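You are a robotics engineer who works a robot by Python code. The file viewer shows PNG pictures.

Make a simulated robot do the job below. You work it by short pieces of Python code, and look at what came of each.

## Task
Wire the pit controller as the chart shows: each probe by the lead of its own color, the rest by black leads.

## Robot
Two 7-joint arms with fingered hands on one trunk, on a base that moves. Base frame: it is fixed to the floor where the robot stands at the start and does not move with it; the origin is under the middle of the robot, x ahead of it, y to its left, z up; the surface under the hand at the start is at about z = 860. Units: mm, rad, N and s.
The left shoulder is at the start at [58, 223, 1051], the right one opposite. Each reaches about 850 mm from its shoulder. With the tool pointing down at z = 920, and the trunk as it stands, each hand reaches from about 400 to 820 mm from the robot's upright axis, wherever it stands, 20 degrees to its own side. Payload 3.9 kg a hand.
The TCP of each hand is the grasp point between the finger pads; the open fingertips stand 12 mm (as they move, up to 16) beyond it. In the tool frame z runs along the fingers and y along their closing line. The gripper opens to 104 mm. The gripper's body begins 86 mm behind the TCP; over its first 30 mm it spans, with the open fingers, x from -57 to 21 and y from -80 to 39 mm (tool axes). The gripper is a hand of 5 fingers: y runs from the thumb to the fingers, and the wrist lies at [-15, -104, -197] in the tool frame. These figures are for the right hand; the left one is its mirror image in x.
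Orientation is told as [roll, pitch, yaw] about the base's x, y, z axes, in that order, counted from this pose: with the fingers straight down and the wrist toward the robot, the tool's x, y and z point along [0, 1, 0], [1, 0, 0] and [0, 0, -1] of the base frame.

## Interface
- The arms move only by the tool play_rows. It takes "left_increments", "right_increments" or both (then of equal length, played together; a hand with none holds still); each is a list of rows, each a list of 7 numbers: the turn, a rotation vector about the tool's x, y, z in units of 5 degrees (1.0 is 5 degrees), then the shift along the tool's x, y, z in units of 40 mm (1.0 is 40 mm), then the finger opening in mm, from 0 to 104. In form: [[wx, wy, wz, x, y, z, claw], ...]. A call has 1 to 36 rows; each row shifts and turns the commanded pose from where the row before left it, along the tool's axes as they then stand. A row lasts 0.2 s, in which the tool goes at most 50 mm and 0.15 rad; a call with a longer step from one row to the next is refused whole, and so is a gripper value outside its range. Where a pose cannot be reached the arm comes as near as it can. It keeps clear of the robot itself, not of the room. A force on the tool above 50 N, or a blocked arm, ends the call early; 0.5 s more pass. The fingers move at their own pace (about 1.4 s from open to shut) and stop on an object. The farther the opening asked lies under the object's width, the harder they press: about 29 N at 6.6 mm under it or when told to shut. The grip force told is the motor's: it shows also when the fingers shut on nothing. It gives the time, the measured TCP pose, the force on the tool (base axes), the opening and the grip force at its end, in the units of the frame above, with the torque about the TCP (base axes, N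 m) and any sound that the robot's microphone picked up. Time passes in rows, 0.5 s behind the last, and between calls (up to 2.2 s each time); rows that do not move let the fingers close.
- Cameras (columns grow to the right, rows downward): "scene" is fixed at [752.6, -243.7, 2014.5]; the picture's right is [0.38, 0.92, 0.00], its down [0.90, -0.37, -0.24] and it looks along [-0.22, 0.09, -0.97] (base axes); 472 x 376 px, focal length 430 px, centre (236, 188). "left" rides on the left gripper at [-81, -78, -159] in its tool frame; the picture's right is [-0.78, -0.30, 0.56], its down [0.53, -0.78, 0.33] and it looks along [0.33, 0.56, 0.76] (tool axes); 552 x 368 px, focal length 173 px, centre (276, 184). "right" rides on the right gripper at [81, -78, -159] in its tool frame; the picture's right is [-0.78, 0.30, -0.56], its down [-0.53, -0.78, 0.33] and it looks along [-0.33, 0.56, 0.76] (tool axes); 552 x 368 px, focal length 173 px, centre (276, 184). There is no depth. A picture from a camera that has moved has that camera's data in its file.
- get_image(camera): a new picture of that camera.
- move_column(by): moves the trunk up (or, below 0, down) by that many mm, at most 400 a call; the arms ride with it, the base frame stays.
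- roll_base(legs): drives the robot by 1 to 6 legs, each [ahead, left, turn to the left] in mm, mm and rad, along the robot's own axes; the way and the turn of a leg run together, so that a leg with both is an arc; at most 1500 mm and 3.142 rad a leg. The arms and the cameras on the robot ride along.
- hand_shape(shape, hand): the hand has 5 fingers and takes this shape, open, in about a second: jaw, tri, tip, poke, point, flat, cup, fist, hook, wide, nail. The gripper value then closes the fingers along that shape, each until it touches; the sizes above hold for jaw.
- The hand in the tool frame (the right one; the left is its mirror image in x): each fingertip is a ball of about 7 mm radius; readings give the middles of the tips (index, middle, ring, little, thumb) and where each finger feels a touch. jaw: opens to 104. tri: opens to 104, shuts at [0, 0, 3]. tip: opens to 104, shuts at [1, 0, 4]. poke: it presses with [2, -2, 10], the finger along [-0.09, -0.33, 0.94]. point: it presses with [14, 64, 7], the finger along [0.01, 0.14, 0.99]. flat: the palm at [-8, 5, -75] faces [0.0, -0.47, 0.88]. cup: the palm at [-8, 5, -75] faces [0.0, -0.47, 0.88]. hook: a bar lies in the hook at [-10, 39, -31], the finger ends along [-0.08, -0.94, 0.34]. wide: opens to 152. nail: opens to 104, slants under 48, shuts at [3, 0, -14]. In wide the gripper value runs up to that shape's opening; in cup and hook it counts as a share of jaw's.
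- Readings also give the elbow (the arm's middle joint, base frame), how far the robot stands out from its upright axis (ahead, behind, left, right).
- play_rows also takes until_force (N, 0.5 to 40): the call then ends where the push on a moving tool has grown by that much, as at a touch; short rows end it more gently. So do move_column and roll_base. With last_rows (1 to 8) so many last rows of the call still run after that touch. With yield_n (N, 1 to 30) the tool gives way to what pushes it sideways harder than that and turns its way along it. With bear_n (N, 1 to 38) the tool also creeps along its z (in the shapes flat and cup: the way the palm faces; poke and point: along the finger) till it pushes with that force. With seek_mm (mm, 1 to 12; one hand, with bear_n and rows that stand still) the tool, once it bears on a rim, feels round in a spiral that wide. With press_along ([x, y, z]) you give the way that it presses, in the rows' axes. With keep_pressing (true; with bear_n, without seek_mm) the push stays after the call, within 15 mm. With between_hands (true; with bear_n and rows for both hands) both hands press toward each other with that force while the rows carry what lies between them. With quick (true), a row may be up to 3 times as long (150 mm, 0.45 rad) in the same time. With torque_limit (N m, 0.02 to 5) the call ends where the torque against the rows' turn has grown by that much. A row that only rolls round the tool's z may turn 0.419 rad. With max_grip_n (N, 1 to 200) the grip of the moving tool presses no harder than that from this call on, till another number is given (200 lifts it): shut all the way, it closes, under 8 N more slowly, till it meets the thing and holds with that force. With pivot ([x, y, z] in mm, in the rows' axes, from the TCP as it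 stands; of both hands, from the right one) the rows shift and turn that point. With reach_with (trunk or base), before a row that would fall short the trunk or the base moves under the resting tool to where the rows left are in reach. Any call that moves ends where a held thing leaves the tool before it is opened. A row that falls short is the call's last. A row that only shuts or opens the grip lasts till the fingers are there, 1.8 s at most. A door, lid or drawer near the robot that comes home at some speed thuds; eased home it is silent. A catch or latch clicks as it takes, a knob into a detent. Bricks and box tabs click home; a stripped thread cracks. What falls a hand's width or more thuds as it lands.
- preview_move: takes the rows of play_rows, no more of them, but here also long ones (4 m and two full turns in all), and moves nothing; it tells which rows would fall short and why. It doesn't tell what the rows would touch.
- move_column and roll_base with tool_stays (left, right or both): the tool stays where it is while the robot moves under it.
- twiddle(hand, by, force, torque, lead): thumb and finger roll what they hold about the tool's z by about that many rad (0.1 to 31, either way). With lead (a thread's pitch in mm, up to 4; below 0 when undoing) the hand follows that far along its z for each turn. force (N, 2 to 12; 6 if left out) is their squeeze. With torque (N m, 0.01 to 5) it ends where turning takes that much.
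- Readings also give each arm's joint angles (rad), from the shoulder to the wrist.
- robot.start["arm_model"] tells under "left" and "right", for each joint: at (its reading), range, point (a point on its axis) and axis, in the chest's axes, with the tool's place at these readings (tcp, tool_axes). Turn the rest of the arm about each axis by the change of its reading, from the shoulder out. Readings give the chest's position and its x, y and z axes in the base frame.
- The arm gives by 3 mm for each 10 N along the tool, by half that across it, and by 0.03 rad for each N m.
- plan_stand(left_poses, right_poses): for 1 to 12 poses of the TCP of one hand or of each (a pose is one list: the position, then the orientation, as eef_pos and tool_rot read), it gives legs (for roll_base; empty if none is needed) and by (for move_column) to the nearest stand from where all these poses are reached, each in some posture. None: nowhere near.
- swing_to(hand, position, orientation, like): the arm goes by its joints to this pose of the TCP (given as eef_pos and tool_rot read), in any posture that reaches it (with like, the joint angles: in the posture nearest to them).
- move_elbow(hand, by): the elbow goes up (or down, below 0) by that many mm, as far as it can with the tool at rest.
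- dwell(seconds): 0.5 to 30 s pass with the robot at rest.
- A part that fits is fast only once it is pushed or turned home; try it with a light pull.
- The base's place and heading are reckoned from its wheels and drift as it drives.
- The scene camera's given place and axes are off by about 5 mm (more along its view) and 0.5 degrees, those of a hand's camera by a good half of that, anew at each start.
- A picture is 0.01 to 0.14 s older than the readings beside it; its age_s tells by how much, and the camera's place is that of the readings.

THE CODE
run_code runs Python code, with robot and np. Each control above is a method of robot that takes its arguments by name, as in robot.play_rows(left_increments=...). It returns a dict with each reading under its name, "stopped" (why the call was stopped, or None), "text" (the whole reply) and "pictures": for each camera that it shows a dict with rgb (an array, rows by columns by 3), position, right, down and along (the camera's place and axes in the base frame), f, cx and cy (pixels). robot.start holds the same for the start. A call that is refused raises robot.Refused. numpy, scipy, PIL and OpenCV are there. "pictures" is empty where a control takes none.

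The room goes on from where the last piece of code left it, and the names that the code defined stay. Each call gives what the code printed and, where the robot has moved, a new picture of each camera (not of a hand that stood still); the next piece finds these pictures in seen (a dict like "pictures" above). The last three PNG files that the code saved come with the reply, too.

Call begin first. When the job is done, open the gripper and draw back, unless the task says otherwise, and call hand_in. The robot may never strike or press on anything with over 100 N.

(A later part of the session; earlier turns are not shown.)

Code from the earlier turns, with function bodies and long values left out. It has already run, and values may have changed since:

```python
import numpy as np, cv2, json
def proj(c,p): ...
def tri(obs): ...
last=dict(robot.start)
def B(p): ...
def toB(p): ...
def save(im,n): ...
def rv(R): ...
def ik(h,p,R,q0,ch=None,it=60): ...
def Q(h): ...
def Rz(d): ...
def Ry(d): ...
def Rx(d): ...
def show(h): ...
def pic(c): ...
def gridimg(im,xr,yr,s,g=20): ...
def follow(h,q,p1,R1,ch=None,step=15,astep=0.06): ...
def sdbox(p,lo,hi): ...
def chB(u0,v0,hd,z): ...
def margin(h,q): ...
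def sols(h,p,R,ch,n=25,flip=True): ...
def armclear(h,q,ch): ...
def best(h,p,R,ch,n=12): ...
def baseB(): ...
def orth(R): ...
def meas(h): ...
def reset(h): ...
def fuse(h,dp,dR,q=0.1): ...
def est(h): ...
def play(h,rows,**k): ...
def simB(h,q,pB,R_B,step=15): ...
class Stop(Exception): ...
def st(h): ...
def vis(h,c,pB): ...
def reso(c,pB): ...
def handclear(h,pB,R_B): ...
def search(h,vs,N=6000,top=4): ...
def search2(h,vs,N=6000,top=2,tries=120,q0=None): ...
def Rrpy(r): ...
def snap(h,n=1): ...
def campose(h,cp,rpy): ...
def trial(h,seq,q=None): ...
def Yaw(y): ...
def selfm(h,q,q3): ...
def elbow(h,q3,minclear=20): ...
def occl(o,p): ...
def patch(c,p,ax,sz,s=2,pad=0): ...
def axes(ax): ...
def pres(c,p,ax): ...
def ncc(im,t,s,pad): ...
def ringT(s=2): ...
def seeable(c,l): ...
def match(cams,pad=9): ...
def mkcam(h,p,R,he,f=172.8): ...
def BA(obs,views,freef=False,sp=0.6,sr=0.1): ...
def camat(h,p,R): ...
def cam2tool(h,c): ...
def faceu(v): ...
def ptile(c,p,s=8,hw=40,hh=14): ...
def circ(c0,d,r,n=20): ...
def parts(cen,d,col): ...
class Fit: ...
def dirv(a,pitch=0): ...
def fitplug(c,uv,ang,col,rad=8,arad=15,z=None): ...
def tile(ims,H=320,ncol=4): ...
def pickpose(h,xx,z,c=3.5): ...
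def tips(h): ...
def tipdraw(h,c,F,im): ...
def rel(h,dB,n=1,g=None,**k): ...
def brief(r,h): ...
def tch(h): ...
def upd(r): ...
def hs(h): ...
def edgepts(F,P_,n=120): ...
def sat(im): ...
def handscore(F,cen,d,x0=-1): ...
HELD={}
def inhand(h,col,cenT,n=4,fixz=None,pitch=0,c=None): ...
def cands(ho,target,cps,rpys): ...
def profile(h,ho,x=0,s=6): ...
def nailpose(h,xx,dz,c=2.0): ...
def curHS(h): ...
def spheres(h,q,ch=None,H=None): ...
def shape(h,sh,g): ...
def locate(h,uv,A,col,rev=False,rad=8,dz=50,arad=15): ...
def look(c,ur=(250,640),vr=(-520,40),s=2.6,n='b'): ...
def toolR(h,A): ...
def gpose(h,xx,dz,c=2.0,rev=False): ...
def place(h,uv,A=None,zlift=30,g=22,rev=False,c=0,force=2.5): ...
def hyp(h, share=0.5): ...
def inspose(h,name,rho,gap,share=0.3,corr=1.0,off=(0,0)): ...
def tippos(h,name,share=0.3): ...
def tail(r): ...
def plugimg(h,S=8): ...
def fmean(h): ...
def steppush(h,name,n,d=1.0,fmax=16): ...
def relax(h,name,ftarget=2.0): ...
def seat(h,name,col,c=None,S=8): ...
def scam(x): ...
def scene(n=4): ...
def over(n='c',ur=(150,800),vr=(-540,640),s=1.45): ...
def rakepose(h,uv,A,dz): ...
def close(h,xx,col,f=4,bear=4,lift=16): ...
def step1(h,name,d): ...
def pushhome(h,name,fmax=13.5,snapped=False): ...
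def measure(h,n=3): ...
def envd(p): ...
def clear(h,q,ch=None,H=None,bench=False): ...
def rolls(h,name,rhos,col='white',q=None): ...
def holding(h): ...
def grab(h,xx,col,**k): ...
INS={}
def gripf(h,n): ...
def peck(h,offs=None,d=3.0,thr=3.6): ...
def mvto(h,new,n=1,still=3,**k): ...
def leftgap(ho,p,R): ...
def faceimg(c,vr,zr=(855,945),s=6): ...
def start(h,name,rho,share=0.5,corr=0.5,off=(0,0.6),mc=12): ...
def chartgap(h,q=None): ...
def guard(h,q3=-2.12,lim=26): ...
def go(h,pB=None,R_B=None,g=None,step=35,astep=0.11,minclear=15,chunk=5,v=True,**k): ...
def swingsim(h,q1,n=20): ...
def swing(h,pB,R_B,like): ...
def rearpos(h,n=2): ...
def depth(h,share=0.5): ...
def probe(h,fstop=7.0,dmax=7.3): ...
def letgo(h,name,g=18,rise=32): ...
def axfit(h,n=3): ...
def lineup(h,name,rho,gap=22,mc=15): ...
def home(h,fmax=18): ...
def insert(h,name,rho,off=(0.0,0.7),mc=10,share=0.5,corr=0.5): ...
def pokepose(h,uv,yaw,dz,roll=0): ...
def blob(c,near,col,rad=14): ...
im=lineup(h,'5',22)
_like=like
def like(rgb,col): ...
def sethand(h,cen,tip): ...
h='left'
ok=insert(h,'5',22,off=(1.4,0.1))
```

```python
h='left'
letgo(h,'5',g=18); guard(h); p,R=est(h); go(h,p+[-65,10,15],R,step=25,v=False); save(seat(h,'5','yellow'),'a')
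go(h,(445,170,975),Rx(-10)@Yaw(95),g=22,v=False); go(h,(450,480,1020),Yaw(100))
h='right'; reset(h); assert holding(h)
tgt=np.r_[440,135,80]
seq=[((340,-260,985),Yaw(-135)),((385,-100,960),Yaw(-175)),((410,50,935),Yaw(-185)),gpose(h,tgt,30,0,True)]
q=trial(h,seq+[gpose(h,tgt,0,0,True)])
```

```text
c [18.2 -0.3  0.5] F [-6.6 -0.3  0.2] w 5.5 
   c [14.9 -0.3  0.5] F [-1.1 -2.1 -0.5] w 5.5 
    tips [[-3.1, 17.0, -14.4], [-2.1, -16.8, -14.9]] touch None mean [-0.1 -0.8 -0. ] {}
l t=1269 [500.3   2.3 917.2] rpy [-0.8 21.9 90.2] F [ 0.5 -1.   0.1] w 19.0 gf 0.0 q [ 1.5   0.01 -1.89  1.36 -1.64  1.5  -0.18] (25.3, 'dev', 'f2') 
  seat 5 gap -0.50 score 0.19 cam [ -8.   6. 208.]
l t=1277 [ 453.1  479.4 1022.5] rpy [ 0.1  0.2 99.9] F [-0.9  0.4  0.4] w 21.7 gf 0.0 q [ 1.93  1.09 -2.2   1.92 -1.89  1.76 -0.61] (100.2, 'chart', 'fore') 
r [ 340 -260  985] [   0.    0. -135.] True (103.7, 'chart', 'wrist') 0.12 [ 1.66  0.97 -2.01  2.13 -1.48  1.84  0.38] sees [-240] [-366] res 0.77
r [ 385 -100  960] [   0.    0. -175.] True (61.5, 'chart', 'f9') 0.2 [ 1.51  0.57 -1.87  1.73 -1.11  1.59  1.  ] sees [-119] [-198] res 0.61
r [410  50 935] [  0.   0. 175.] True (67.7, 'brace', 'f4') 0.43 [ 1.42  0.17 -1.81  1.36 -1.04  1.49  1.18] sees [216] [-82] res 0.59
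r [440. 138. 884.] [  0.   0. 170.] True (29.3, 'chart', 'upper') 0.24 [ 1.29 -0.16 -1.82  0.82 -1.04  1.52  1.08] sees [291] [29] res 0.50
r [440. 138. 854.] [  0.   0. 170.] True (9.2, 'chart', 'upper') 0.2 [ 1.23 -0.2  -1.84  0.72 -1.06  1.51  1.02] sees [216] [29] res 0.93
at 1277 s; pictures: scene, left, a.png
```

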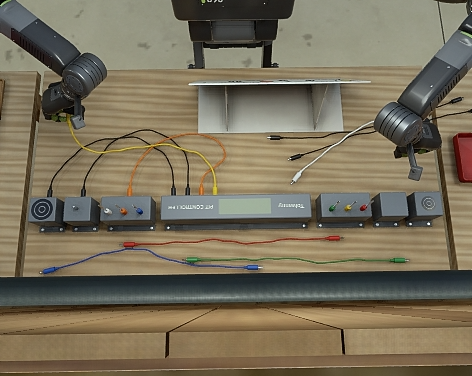

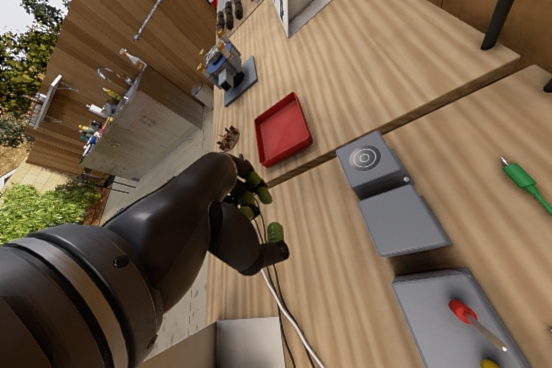

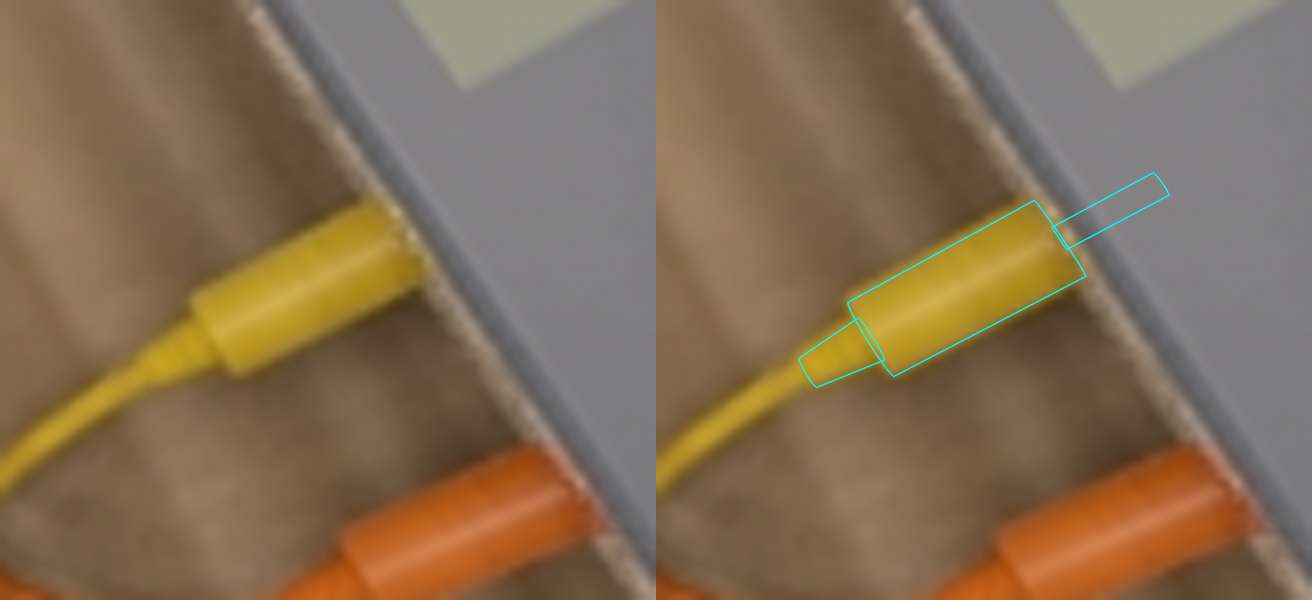

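```python
h='right'
tgt=np.r_[440,125,75]; seq[-1]=gpose(h,tgt,30,0,True)
for p,R in seq: go(h,p,R,step=25,v=False); print(toB(last['right_ft_force']).round(1),holding(h))
guard(h,lim=1e3); print(plugimg(h).shape, est(h)[0].round(1)); save(plugimg(h),'a')
place(h,tgt[:2],tgt[2],rev=True,c=0,zlift=50)
go(h,(430,-50,980),Yaw(-175),v=False); go(h,(400,-290,990),Yaw(-130))
over(ur=(250,620),vr=(-400,450),s=1.5)
```

```text
[ 0.2 -0.8 -0.7] True
[-0.4 -0.4 -0.7] True
[-1.  -0.6  0.6] True
[0.5 0.6 0.4] True
   (elbow up 51)
(512, 1024, 3) [440.7 127.8 884.6]
r t=1291 [441.4 129.7 854.4] rpy [  0.2   0.  165.2] F [0.4 0.4 0.9] w 6.3 gf 11.9 q [ 1.29 -0.14 -1.94  0.83 -0.95  1.4   1.08] (25.8, 'table', 'f0') stopped in row 5 (right hand): the force on the tool changed by as much as was asked; the commanded pose now lies on the row's line, as far along as the tool got
    tips [[3.5, 17.7, -12.9], [2.1, -18.1, -14.6]] touch None mean None {}
r t=1299 [ 399.8 -287.4  987. ] rpy [  -0.2   -0.2 -130.2] F [-0.3  1.  -1. ] w 21.7 gf 0.0 q [ 1.75  0.92 -2.1   1.94 -1.53  1.81  0.12] (110.6, 'probe', 'cam')
at 1299 s; pictures: scene, right, a.png, c.png
```

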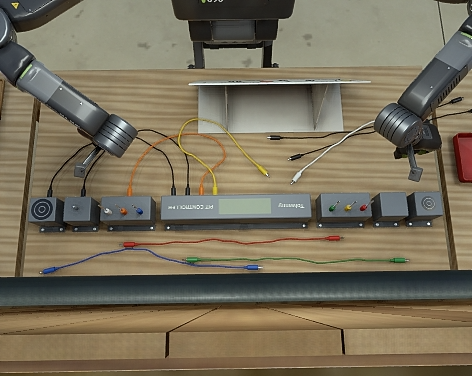

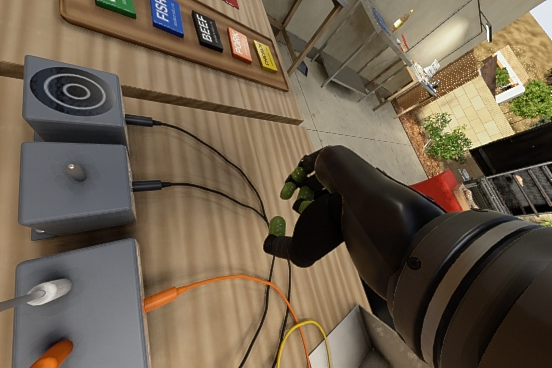

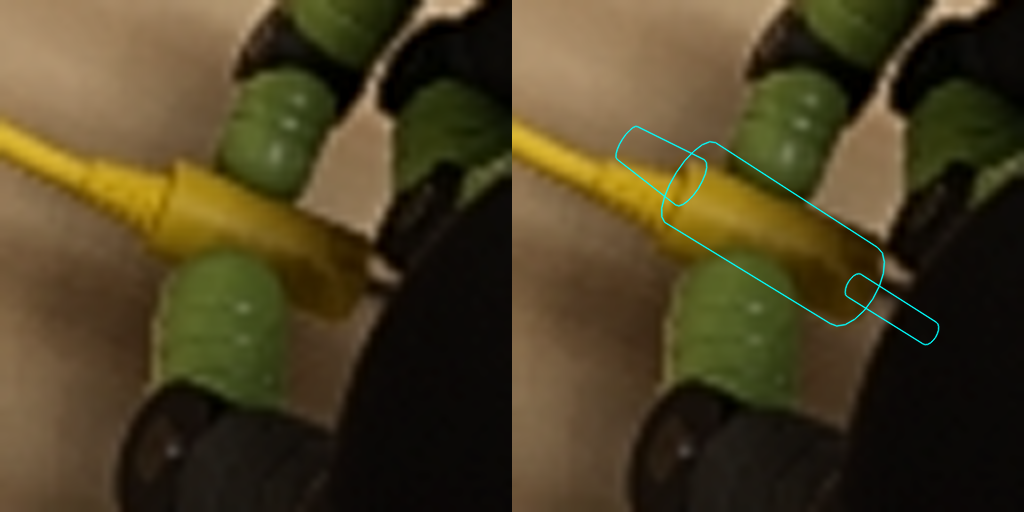

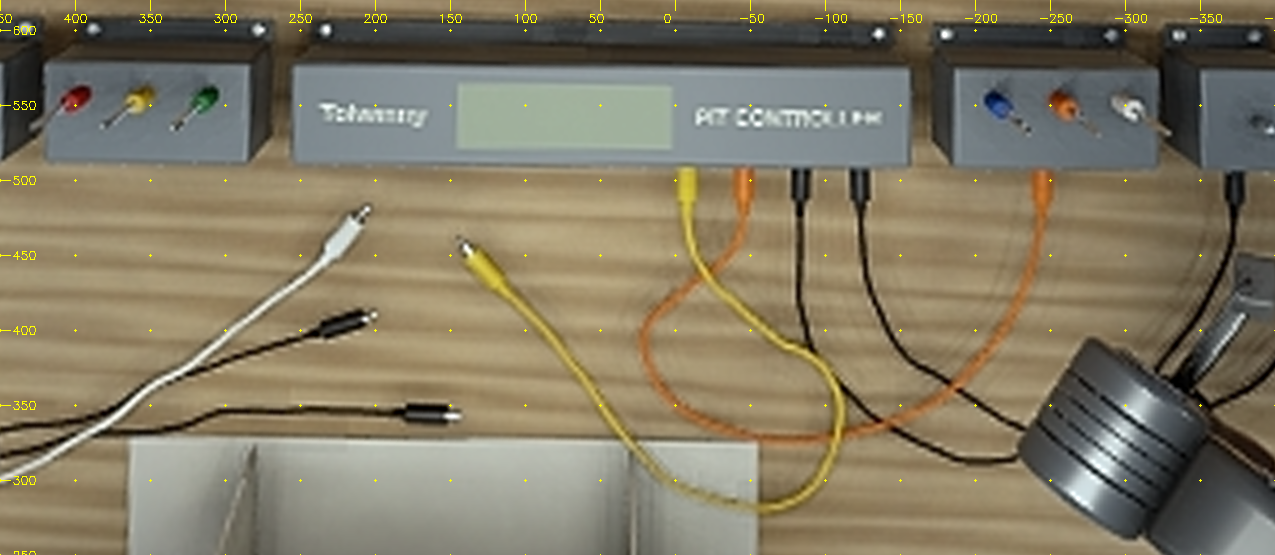

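```python
h='left'; reset(h)
go(h,(450,300,990),Yaw(115),g=22,v=False)
xx,im=locate(h,(441,128),43,'yellow'); save(im,'b')
grab(h,xx,'yellow',c=3,mc=7); gripf(h,12); assert holding(h)
go(h,(445,140,905),Yaw(125),step=20,v=False)
go(h,(440,240,925),Yaw(100),step=20,v=False); print(toB(last['left_ft_force']).round(1))
rolls(h,'yellow',[-10,0,10])
go(h,(445,325,900),Yaw(90),step=20,v=False); print(toB(last['left_ft_force']).round(1))
im=lineup(h,'yellow',0); save(im,'a')
```

```text
plug [443.4 123.5  41.1] score 0.25
   (elbow up 25)
l t=1307 [438.8 119.6 852.3] rpy [ -0.1   0.1 130.9] F [0.3 0.  1.2] w 22.2 gf 0.1 q [ 1.43  0.04 -2.12  1.28 -1.31  1.6   0.35] (24.2, 'table', 'f0') stopped in row 6 (left hand): the force on the tool changed by as much as was asked; the commanded pose now lies on the row's line, as far along as the tool got
    tips [[-3.5, 17.4, -14.1], [-2.7, -18.6, -15.0]] touch [[-5.6, 14.4, -7.0], None, None, None, None] mean None {}
    tips [[-4.4, 9.5, -13.7], [-3.3, -12.2, -15.9]] touch [[-3.8, 7.8, -10.9], None, None, None, [-2.5, -6.8, -14.9]] mean [-0.6  0.6  2.2] {}
l t=1310 [439.2 119.1 867.6] rpy [ -0.1   0.1 130.9] F [-0.4 -0.5 -0.5] w 7.4 gf 4.9 q [ 1.46  0.05 -2.11  1.31 -1.29  1.62  0.36] (38.0, 'table', 'f0') 
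    tips [[-2.9, 10.0, -13.1], [-3.2, -13.1, -15.1]] touch [[-3.3, 4.5, -14.1], None, None, None, [-2.5, -7.1, -15.5]] mean None {}
[ 0.9  0.6 -0.2]
  yellow -10 True (17.1, 'dev', 'f2') 0.15 [ 1.64  0.39 -2.4   1.59 -1.81  1.55 -0.3 ] {'table': 33, 'probe': 36, 'chart': 81, 'plug': 204}
  yellow 0 True (17.1, 'dev', 'f2') 0.19 [ 1.67  0.51 -2.35  1.65 -1.81  1.43 -0.36] {'table': 33, 'probe': 32, 'chart': 79, 'plug': 241}
  yellow 10 True (14.3, 'dev', 'f4') 0.23 [ 1.68  0.63 -2.31  1.68 -1.8   1.31 -0.45] {'table': 30, 'probe': 23, 'chart': 75, 'plug': 276}
[ 0.1  0.9 -1.7]
l t=1316 [471.1 334.3 886.6] rpy [-0.1 -0.  89.7] F [ 0.4 -0.1  0.3] w 6.7 gf 12.5 q [ 1.57  0.64 -2.2   1.8  -1.95  1.57 -0.29] (29.9, 'probe', 'cam') 
  inhand [ -6.23  -2.06 -13.74] yaw -3.2 tip [-34.18  -3.63 -13.74] score 1.26
  inhand [ -6.17  -2.08 -13.74] yaw -3.2 tip [-34.12  -3.65 -13.74] score 1.26
  inhand [ -6.28  -2.02 -13.74] yaw -3.7 tip [-34.22  -3.81 -13.74] score 1.28
  touch [[-2.8, 4.1, -13.7], [-3.3, -8.0, -15.2]] tips [[-4.0, 8.2, -14.0], [-1.2, -12.9, -14.8]] za -13.7 zb -14.5 -> [ -6.5  -2.3 -14.2]
  axial shift 1.0 cen [ -7.5  -2.3 -14.2] tip [-35.4  -4.  -14.2]
at 1318 s; pictures: scene, left, b.png, a.png
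```

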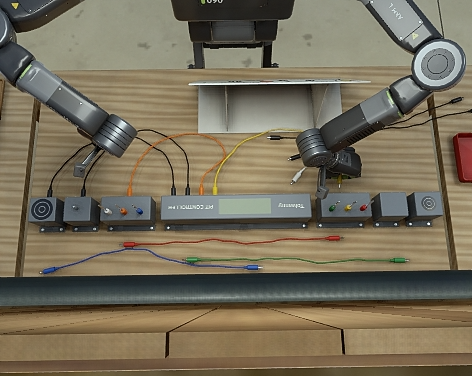

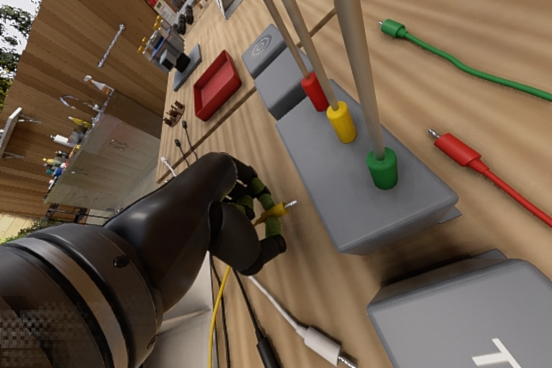

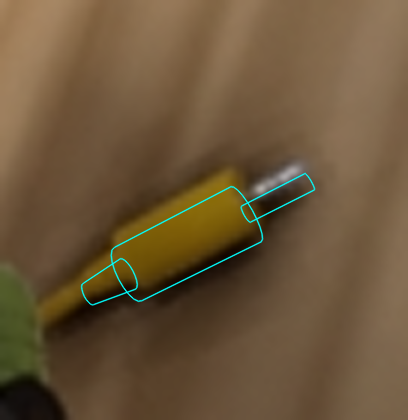

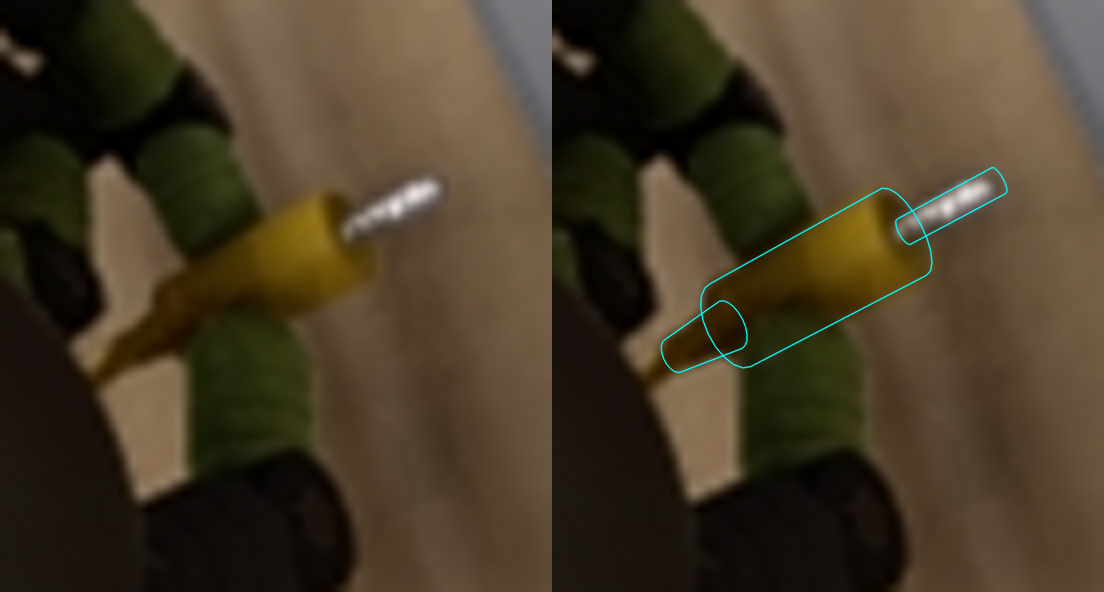

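```python
def finish(h,name,col,g=18,back=65):
    S=INS[h]
    for i in range(3):
        if -S['f'][0]>10.8: break
        mvto(h,S['c']+[0.8,0,0])
    letgo(h,name,g=g); guard(h); p,R=est(h); go(h,p+[-back,0,15],R,step=25,v=False); save(seat(h,name,col),'a')
h='left'
ok=insert(h,'yellow',0,off=(1.0,0.3)); print(ok); st(h); hs(h)
if ok: finish(h,'yellow','yellow',g=20)
else: save(plugimg(h),'b')
```

```text
end clearance (23.4, 'dev', 'f2') 0.38
   c [-3.  0.  0.] F [-0.1  0.2 -0. ] w 5.8 
   c [-1.  0.  0.] F [-0.2  0.3  0.1] w 5.3 
   c [0.4 0.  0. ] F [-1.1  0.3 -0.4] w 5.6 
   c [1.8 0.  0. ] F [-1.5  0.5 -0.7] w 5.6 
   c [ 3.2  0.  -0.2] F [-2.6 -0.1 -0.7] w 5.6 
   c [ 4.6  0.  -0.3] F [-4.   0.1 -0.7] w 5.6 
   c [ 6.   0.  -0.3] F [-6.2 -0.6 -0.3] w 5.5 
  hand depth 4.6 slip -0.5 -> pin 5.1
   c [ 7.3  0.  -0.3] F [-6.  -0.7 -0.3] w 5.5 
   c [ 8.6  0.  -0.3] F [-6.9 -1.8 -0.2] w 5.4 
   c [ 9.9 -0.3 -0.3] F [-9.  -1.9 -0.3] w 5.4 
   c [11.2 -0.7 -0.3] F [-7.2 -3.  -0. ] w 5.7 
   c [12.5 -1.1 -0.3] F [-9.5 -3.1  0.4] w 5.7 
   c [13.8 -1.5 -0.3] F [-9.8 -2.   0.2] w 5.7 
   c [15.1 -1.8 -0.3] F [-11.5  -1.4   0.2] w 5.7 
   c [16.4 -2.1 -0.3] F [-12.5  -1.5  -0.2] w 5.7 
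   c [17.7 -2.3 -0.3] F [-9.4 -0.9  0.1] w 5.7 snap
   c [18.6 -2.5 -0.3] F [-8.7 -1.1  0.7] w 5.4 
   c [19.5 -2.7 -0.3] F [-10.9  -1.1   0.9] w 5.3 
   c [20.4 -2.9 -0.2] F [-10.7  -0.3   0.9] w 5.3 
True
l t=1339 [507.9 335.3 886.4] rpy [-1.6 -0.  90.5] F [-11.4  -0.3   1.7] w 5.3 gf 22.9 q [ 1.56  0.59 -2.18  1.66 -1.94  1.55 -0.36] (20.0, 'dev', 'f2') 
    tips [[-3.5, 8.2, -14.0], [-2.1, -11.6, -16.0]] touch [[-2.4, 4.6, -14.3], None, None, None, [-3.4, -6.6, -15.1]] mean [-10.7  -0.3   0.9] {}
   c [21.2 -2.9 -0.2] F [-12.8   0.4   1.3] w 5.3 
   c [17.7 -2.9 -0.2] F [-8.7  0.6  0.4] w 5.3 
   c [14.2 -2.9 -0.2] F [-3.7  0.5  0. ] w 5.2 
   c [12.3 -2.9 -0.2] F [ 0.1 -1.   0. ] w 5.2 
    tips [[-2.9, 17.9, -14.4], [-2.6, -17.9, -15.2]] touch None mean [ 0.4 -0.4  0. ] {}
l t=1346 [502.4 335.5 917.7] rpy [-1.7 -0.  90.4] F [ 0.1 -0.5  0. ] w 20.5 gf 0.1 q [ 1.62  0.63 -2.16  1.75 -1.92  1.6  -0.35] (29.5, 'dev', 'f14') 
  seat yellow gap -1.25 score 0.22 cam [-10. -76. 192.]
at 1347 s; pictures: scene, left, a.png
```

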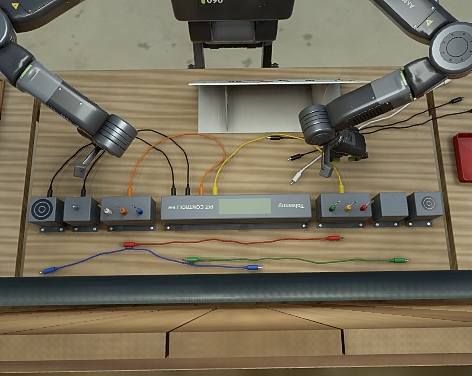

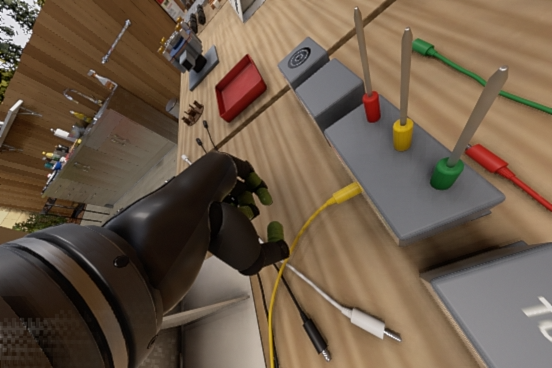

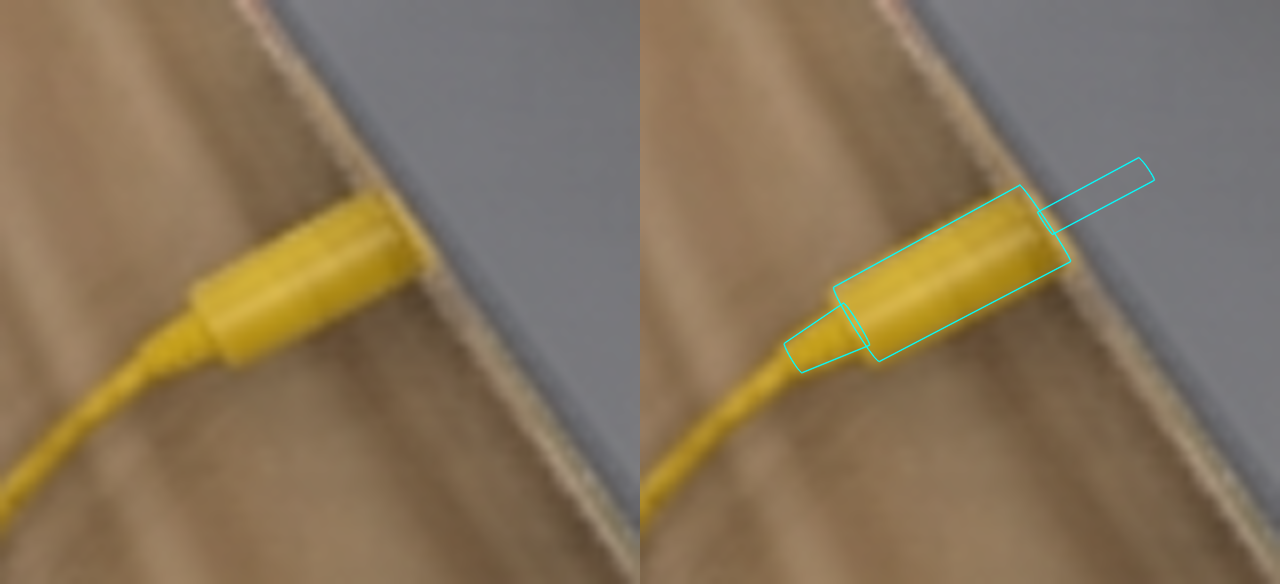

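```python
def like(rgb,col):
    if col=='yellow' and YH[0]:
        f=rgb.astype(np.float32); s=f.sum(-1)+8; return (f[...,0]-1.5*f[...,2])/s
    return _like(rgb,col)
YH=[False]
h='left'
go(h,(430,450,980),Yaw(110),g=22,v=False); go(h,(300,610,960),Yaw(180),v=False)
xx,im=locate(h,(172,684),120,'white',rad=10); save(im,'a')
grab(h,xx,'white',c=3,mc=7); gripf(h,12); assert holding(h)
for name,seq in dict(
 a=[((200,680,920),Yaw(195)),((330,640,1040),Yaw(140)),((420,600,1200),Yaw(70)),((450,500,1380),Ry(-25)@Yaw(25)),((460,400,1500),Ry(-30)@Yaw(10)),((455,80,1500),Ry(-30)@Yaw(10)),((455,80,1420),Ry(-25)@Yaw(10))],
 b=[((200,680,920),Yaw(195)),((330,640,1040),Yaw(140)),((450,600,1200),Ry(-20)@Yaw(90)),((480,500,1380),Rx(-10)@Ry(-50)@Yaw(90)),((490,400,1500),Rx(-10)@Ry(-65)@Yaw(90)),((490,120,1500),Rx(-10)@Ry(-65)@Yaw(90))]).items():
    print(name); trial(h,seq)
```

```text
plug [174.3 686.9 119.9] score 70.97
l t=1360 [176.7 679.8 852.3] rpy [  -0.2    0.1 -150.1] F [ 0.9 -1.1  1.4] w 22.6 gf 0.0 q [ 1.54  1.59 -2.37  1.26 -1.22  1.44  0.05] (23.1, 'table', 'f0') stopped in row 6 (left hand): the force on the tool changed by as much as was asked; the commanded pose now lies on the row's line, as far along as the tool got
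    tips [[-3.1, 18.3, -14.0], [-2.5, -19.1, -14.3]] touch [[-6.3, 14.2, -7.5], None, None, None, None] mean None {}
    tips [[-4.2, 10.1, -14.5], [-3.6, -13.0, -15.8]] touch [[-4.8, 8.0, -10.9], None, None, None, [-2.7, -7.5, -15.0]] mean [-0.5 -0.4  2.3] {}
l t=1362 [175.8 679.2 866.3] rpy [  -0.2    0.2 -150. ] F [ 0.1  0.5 -0.2] w 7.0 gf 5.0 q [ 1.56  1.64 -2.31  1.3  -1.27  1.49  0.07] (36.3, 'table', 'f0') 
    tips [[-3.9, 9.9, -13.1], [-2.8, -13.2, -15.3]] touch [[-4.0, 5.0, -13.8], None, None, None, [-2.9, -7.0, -15.2]] mean None {}
a
l [200 680 920] [   0.    0. -165.] True (54.2, 'table', 'f0') 0.29 [ 1.64  1.7  -2.14  1.45 -1.52  1.72  0.  ] sees [] [] res 0.00
l [ 330  640 1040] [  0.   0. 140.] False (102.4, 'table', 'f0') 0.0 [ 2.4   1.54 -2.53  1.76 -1.89  2.01 -0.54] sees [] [] res 0.00
l [ 420  600 1200] [ 0.  0. 70.] False (173.1, 'chart', 'wrist') 0.0 [ 2.84  1.51 -2.47  1.92 -2.07  1.87 -1.72] sees [553] [374] res 0.09
l [ 450  500 1380] [-11. -23.  27.] True (212.2, 'chart', 'upper') 0.0 [ 2.97  1.49 -2.11  2.03 -1.85  1.54 -2.23] sees [553] [216] res 0.17
l [ 460  400 1500] [ -6. -29.  12.] True (214.4, 'chart', 'upper') 0.0 [ 2.96  1.14 -1.99  1.84 -1.62  1.41 -2.3 ] sees [553] [142] res 0.17
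l [ 455   80 1500] [ -6. -29.  12.] True (214.4, 'chart', 'upper') 0.01 [ 2.87  0.31 -1.86  1.72 -1.5   1.42 -1.62] sees [553] [-198] res 0.18
l [ 455   80 1420] [ -5. -25.  11.] True (214.4, 'chart', 'upper') 0.11 [ 2.81  0.33 -1.89  1.9  -1.51  1.38 -1.46] sees [553] [-198] res 0.17
b
l [200 680 920] [   0.    0. -165.] True (54.2, 'table', 'f0') 0.29 [ 1.64  1.7  -2.14  1.45 -1.52  1.72  0.  ] sees [] [] res 0.00
l [ 330  640 1040] [  0.   0. 140.] False (102.4, 'table', 'f0') 0.0 [ 2.4   1.54 -2.53  1.76 -1.89  2.01 -0.54] sees [] [] res 0.00
l [ 450  600 1200] [-20.   0.  90.] False (172.5, 'chart', 'wrist') 0.0 [ 2.77  1.53 -2.44  1.98 -2.15  1.81 -1.2 ] sees [553] [461] res 0.06
l [ 480  500 1380] [-50.  10.  90.] True (211.8, 'chart', 'upper') 0.06 [ 2.91  1.3  -2.22  2.02 -1.9   1.74 -0.74] sees [461] [291] res 0.06
l [ 490  400 1500] [-65.  10.  90.] True (214.4, 'chart', 'upper') 0.06 [ 2.91  0.94 -2.08  1.94 -1.82  1.74 -0.42] sees [374] [179] res 0.07
l [ 490  120 1500] [-65.  10.  90.] True (214.4, 'chart', 'upper') 0.07 [ 2.76  0.17 -1.88  1.63 -1.51  1.85  0.03] sees [104] [-82] res 0.07
at 1363 s; pictures: scene, left, a.png
```

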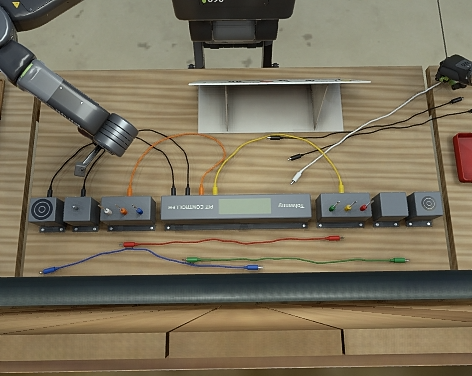

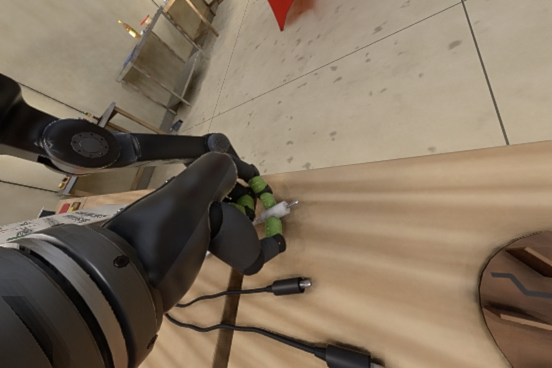

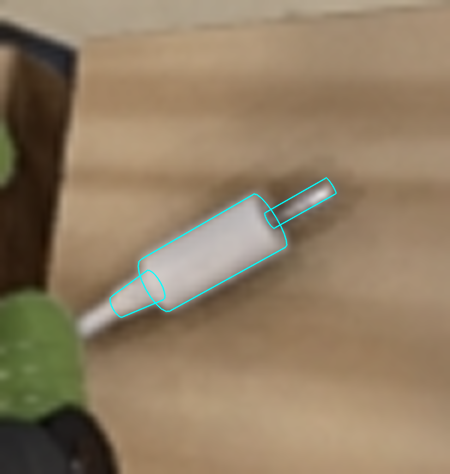

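```python
h='left'
seqW=[((230,660,900),Yaw(195)),((340,590,950),Yaw(160)),((440,540,1040),Yaw(110)),((480,520,1180),Yaw(60)),((490,510,1330),Ry(-15)@Yaw(25)),((490,500,1450),Ry(-25)@Yaw(10)),((480,400,1490),Ry(-25)@Yaw(10)),((455,60,1490),Ry(-25)@Yaw(10)),((455,60,1420),Ry(-20)@Yaw(10))]
q=trial(h,seqW[:3]); q=selfm(h,q,-1.9)[-1]; q=trial(h,seqW[3:],q=q)
```

```text
l [230 660 900] [   0.    0. -165.] True (47.5, 'table', 'f0') 0.29 [ 1.63  1.59 -2.21  1.42 -1.43  1.64  0.06] sees [] [] res 0.00
l [340 590 950] [  0.   0. 160.] True (77.5, 'table', 'f0') 0.23 [ 1.71  1.36 -2.14  1.63 -1.62  1.78 -0.07] sees [] [] res 0.00
l [ 440  540 1040] [  0.   0. 110.] True (124.0, 'chart', 'fore') 0.14 [ 1.9   1.22 -2.09  1.82 -1.9   1.86 -0.66] sees [553] [461] res 0.05
l [ 480  520 1180] [ 0.  0. 60.] True (130.5, 'chart', 'fore') 0.09 [ 2.05  1.34 -1.78  1.94 -2.04  1.79 -1.62] sees [553] [291] res 0.03
l [ 490  510 1330] [ -6. -14.  26.] True (198.6, 'chart', 'upper') 0.24 [ 2.27  1.43 -1.58  1.9  -1.88  1.55 -2.29] sees [553] [216] res 0.12
l [ 490  500 1450] [ -5. -25.  11.] True (207.9, 'chart', 'upper') 0.39 [ 2.4   1.32 -1.45  1.69 -1.75  1.5  -2.61] sees [553] [216] res 0.15
l [ 480  400 1490] [ -5. -25.  11.] True (210.0, 'chart', 'upper') 0.38 [ 2.46  1.11 -1.43  1.75 -1.74  1.63 -2.36] sees [553] [104] res 0.14
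l [ 455   60 1490] [ -5. -25.  11.] True (211.6, 'chart', 'upper') 0.23 [ 2.52  0.27 -1.45  1.63 -1.71  1.77 -1.66] sees [553] [-240] res 0.15
l [ 455   60 1420] [ -4. -20.  11.] True (210.0, 'chart', 'upper') 0.24 [ 2.43  0.3  -1.48  1.79 -1.69  1.76 -1.53] sees [553] [-280] res 0.15
at 1363 s; pictures: none, as the robot has not moved
```

```python
h='left'
for i,(p,R) in enumerate(seqW[:5]):
    go(h,p,R,step=22,v=False,chunk=8); print(toB(last['left_ft_force']).round(1),holding(h),Q(h))
    assert holding(h)
    if i==2: elbow(h,-1.9)
over(ur=(200,620),vr=(-100,660),s=1.3,n='b')
go(h,*seqW[5],step=15,chunk=10); print(holding(h))
```

```text
[-0.9  0.6 -0.1] True [ 1.6   1.58 -2.2   1.41 -1.42  1.63  0.05]
[-0.   0.1 -0.8] True [ 1.66  1.37 -2.07  1.63 -1.63  1.8  -0.08]
[ 0.6 -1.2 -0.7] True [ 1.81  1.25 -1.97  1.84 -1.94  1.9  -0.68]
elbow dz -6 [-0.2  0.  -0.3] l t=1370 [ 436.   538.9 1039.3] rpy [ -0.1   0.  109.8] F [ 0.1 -0.7  0.5] w 0.0 gf 12.2 q [ 1.75  1.26 -1.91  1.84 -1.96  1.91 -0.69] (124.1, 'chart', 'fore') 
[ 0.2 -0.1 -0.9] True [ 2.    1.35 -1.72  1.94 -2.05  1.79 -1.63]
[-0.6 -0.8  0.5] True [ 2.17  1.43 -1.46  1.89 -1.89  1.57 -2.3 ]
l t=1376 [ 488.9  500.7 1450.7] rpy [ -4.6 -24.6  11. ] F [-0.3 -0.1 -0.1] w 1.1 gf 12.3 q [ 2.38  1.32 -1.42  1.69 -1.75  1.51 -2.62] (209.9, 'chart', 'upper') 
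True
at 1377 s; pictures: scene, left, b.png
```

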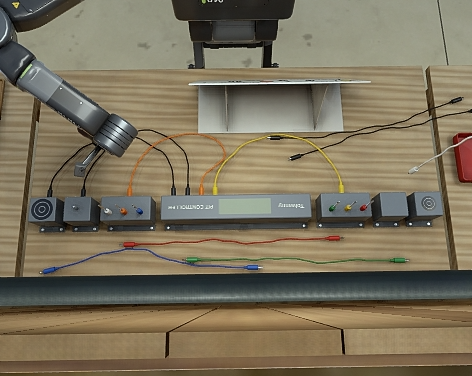

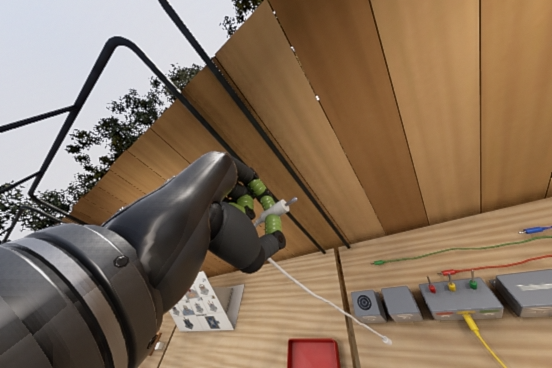

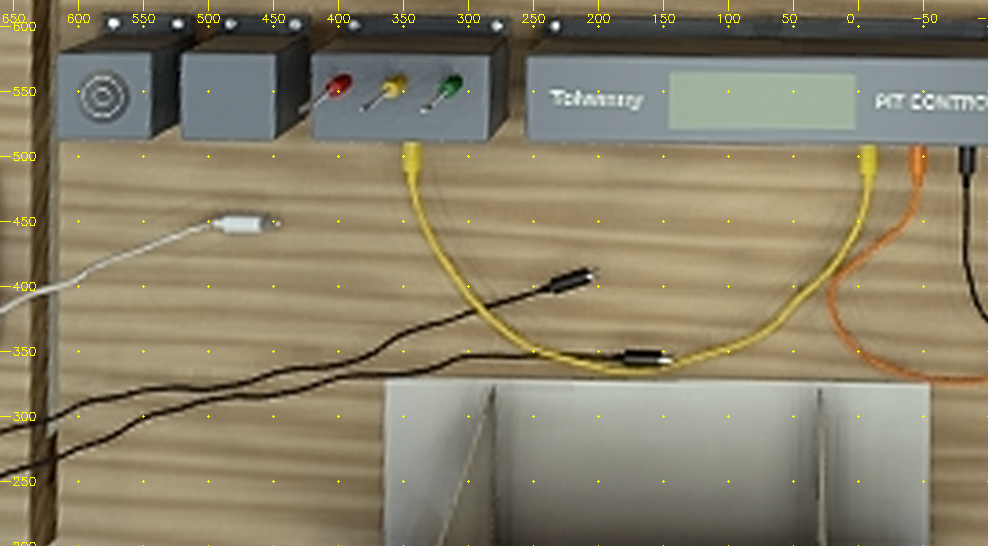

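```python
h='left'; upd(robot.dwell(seconds=2)); hs(h); save(plugimg(h),'a')
def findblob(c,pB,col,rad=14):
    m=proj(c,B(pB)); x,y=int(round(m[0])),int(round(m[1])); H_,W_=c['rgb'].shape[:2]
    x0,y0=max(0,x-rad),max(0,y-rad); sub=c['rgb'][y0:y+rad,x0:x+rad]; L=cv2.GaussianBlur(like(sub,col).astype(np.float32),(0,0),1.3)
    j,i=np.unravel_index(np.argmax(L),L.shape); return x0+i+.5,y0+j+.5
cl_=snap(h,1); cs=scene(1)
P,e=tri([(cs,415,168),(cl_,386,340)]); P=toB(P); print(P.round(1),e)
a=findblob(cs,P,'white',6); b=findblob(cl_,P,'white',6); P,e=tri([(cs,*a),(cl_,*b)]); P=toB(P); print(a,b,P.round(1),e)
off=P-est(h)[0]; print(off)
```

```text
tips [[-3.9, 4.8, -13.9], [-1.9, -9.8, -15.4]] touch [[-3.0, 3.0, -13.2], None, None, None, [-2.3, -7.9, -15.5]] mean [-0.1 -0.1 -0.4] {}
[471.5 514.  961.4] [0.9117603523976862, 0.9117603523975468]
(np.float64(409.5), np.float64(167.5)) (np.float64(388.5), np.float64(345.5)) [463.9 513.5 937. ] [4.164959739095801, 4.164959739095719]
[ -25.01   12.81 -513.71]
at 1381 s; pictures: scene, a.png
```

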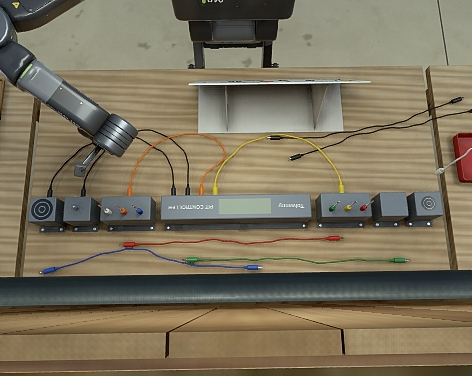

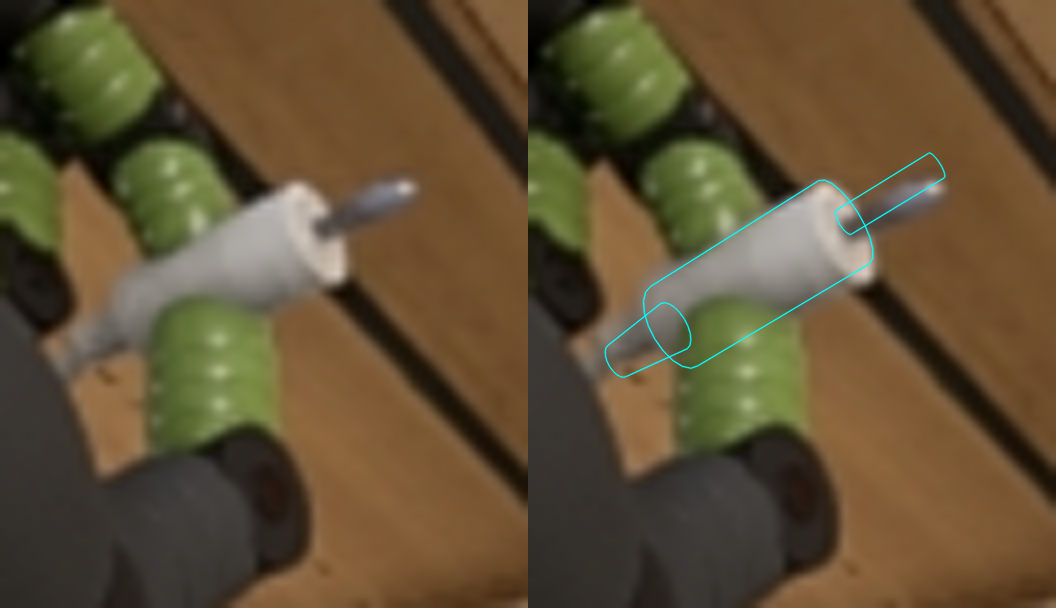

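```python
h='left'
go(h,(480,400,1480),Ry(-25)@Yaw(10),step=12,chunk=24,v=False)
go(h,(468,60,1470),Ry(-25)@Yaw(10),step=12,chunk=34); upd(robot.dwell(seconds=4)); print(holding(h))
cl_=snap(h,1); cs=scene(1); P=est(h)[0]+[-20,20,-505]
a=findblob(cs,P,'white',14); b=findblob(cl_,P,'white',14); P,e=tri([(cs,*a),(cl_,*b)]); P=toB(P); print(a,b,P.round(1),e)
save(np.hstack([blob(cs,tuple(int(x) for x in a),0),blob(cl_,tuple(int(x) for x in b),0)]),'a')
```

```text
l t=1393 [ 466.    60.5 1471. ] rpy [ -4.6 -24.6  10.9] F [ 0.2  0.8 -0.9] w 1.5 gf 12.4 q [ 2.47  0.3  -1.44  1.7  -1.75  1.78 -1.62] (211.4, 'chart', 'upper') 
True
(np.float64(257.5), np.float64(160.5)) (np.float64(372.5), np.float64(334.5)) [455.6 101.7 999.9] [3.296505963378977, 3.2965059633789795]
at 1397 s; pictures: scene, left, a.png
```

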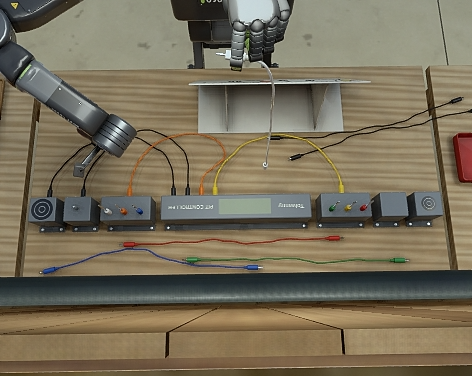

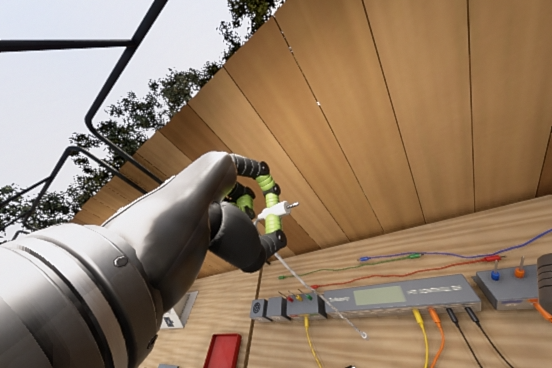

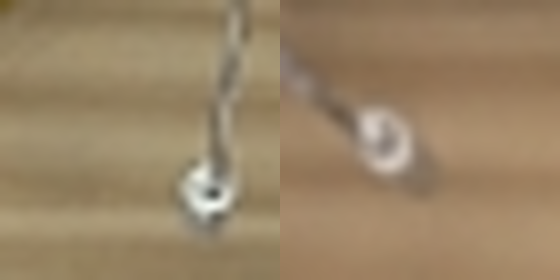

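```python
h='left'
R=Ry(-22)@Yaw(10)
go(h,(452,20,1440),R,step=6,chunk=30,v=False)
go(h,(452,20,1392),R,step=6,chunk=30,v=False); upd(robot.dwell(seconds=1.5)); over(ur=(300,560),vr=(-100,300),s=2,n='b')
seq=[((452,90,1365),Ry(-15)@Yaw(20)),((455,230,1270),Ry(-5)@Yaw(50)),((450,370,1120),Yaw(90)),((445,450,1010),Yaw(125))]
q=trial(h,seq)
for p,R in seq: go(h,p,R,step=20,chunk=12,v=False)
st(h); hs(h); over(ur=(250,620),vr=(-300,600),s=1.4); save(plugimg(h),'a')
```

```text
l [ 452   90 1365] [ -5. -14.  21.] True (208.8, 'chart', 'upper') 0.22 [ 2.41  0.36 -1.57  1.91 -1.61  1.78 -1.31] sees [553] [-240] res 0.14
l [ 455  230 1270] [-4. -3. 50.] True (184.9, 'chart', 'f14') 0.09 [ 2.31  0.64 -1.75  2.07 -1.54  1.91 -0.98] sees [461] [-44] res 0.08
l [ 450  370 1120] [ 0.  0. 90.] True (88.5, 'chart', 'f12') 0.06 [ 2.08  0.89 -2.05  2.05 -1.64  1.93 -0.53] sees [553] [179] res 0.01
l [ 445  450 1010] [  0.   0. 125.] True (81.0, 'chart', 'f12') 0.08 [ 1.85  0.96 -2.16  1.78 -1.61  1.82 -0.2 ] sees [553] [333] res 0.12
l t=1414 [ 445.1  449.5 1009.2] rpy [  0.    0.  124.8] F [ 0.5 -0.2  0.4] w 1.0 gf 11.8 q [ 1.96  0.92 -2.31  1.78 -1.55  1.74 -0.2 ] (99.2, 'chart', 'f19') 
    tips [[-8.3, 5.3, -14.2], [-4.1, -8.5, -15.4]] touch [[-7.7, 3.8, -14.3], None, None, None, [-5.2, -6.3, -14.9]] mean None {}
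at 1415 s; pictures: scene, left, b.png, c.png, a.png
```

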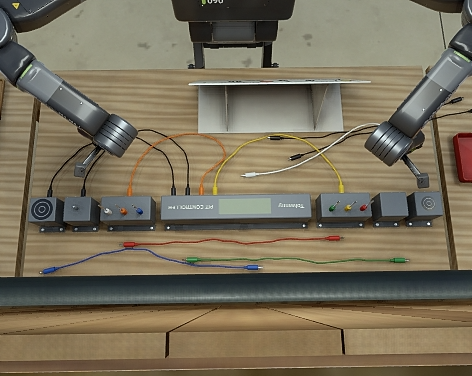

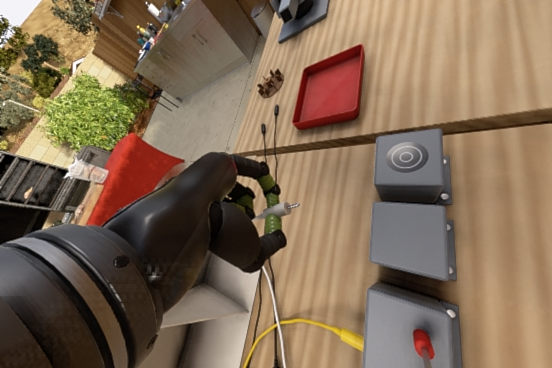

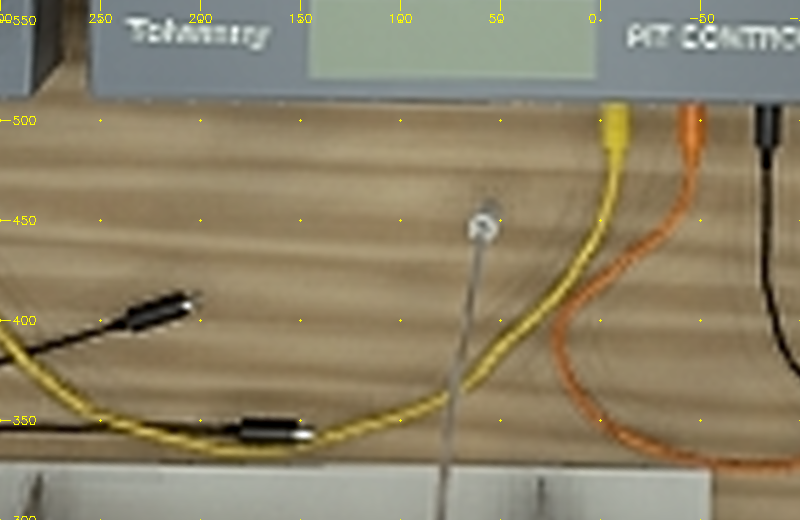

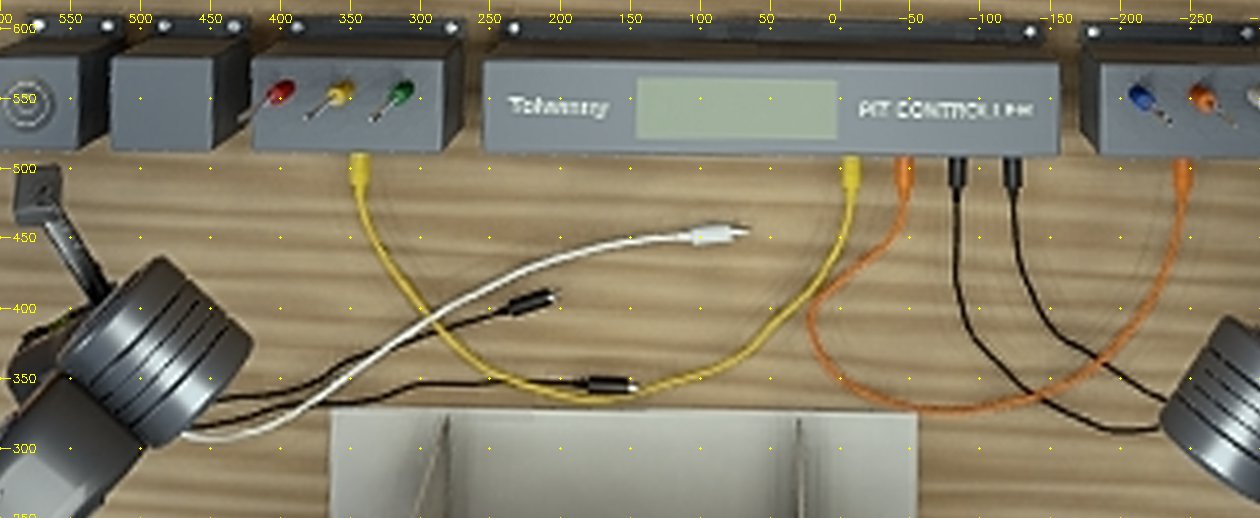

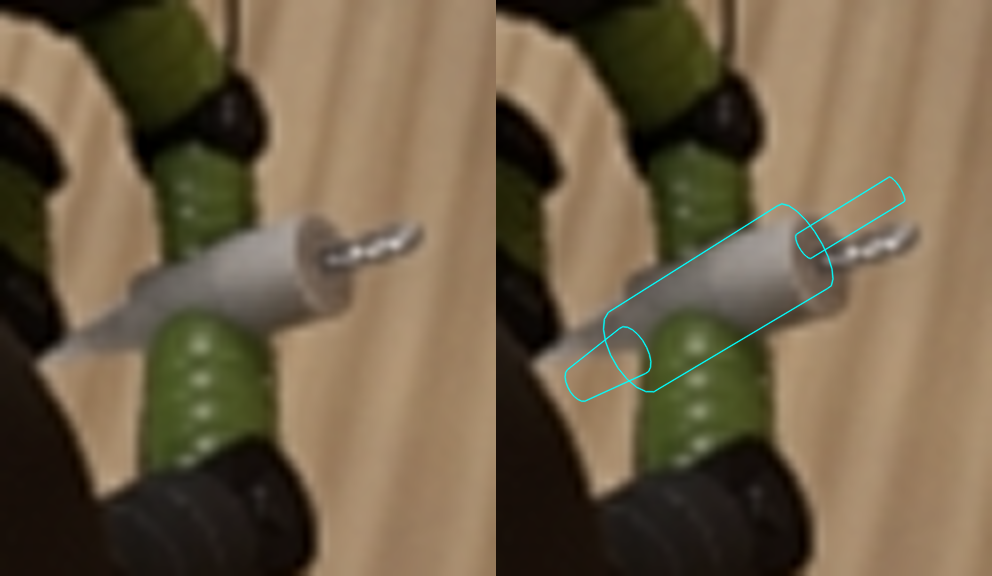

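```python
h='left'
place(h,(440,490),72,c=3,zlift=45)
xx,im=locate(h,(440,490),62,'white',rad=15,arad=30); save(im,'a'); st(h)
trial(h,[gpose(h,xx,0,3)])
```

```text
l t=1418 [437.4 484.3 852.4] rpy [  0.1  -0.1 161.9] F [-0.7 -0.8  0.5] w 1.2 gf 12.3 q [ 1.45  0.86 -2.15  1.28 -1.39  1.55  0.06] (21.2, 'probe', 'wrist') 
    tips [[-2.6, 17.9, -13.4], [-2.1, -19.0, -15.4]] touch None mean None {}
  plug [450.1 502.2  25.6] score 62.76
l t=1422 [429.6 472.  904.3] rpy [  0.1   0.  152.1] F [-0.1 -0.  -0.2] w 22.9 gf 0.0 q [ 1.58  0.94 -2.15  1.51 -1.48  1.65  0.06] (44.4, 'probe', 'wrist') 
l [445. 500. 854.] [  0.   0. 116.] True (24.5, 'table', 'f0') 0.3 [ 1.54  0.92 -2.27  1.58 -1.87  1.45 -0.33] sees [553] [461] res 0.53
at 1422 s; pictures: scene, left, a.png
```

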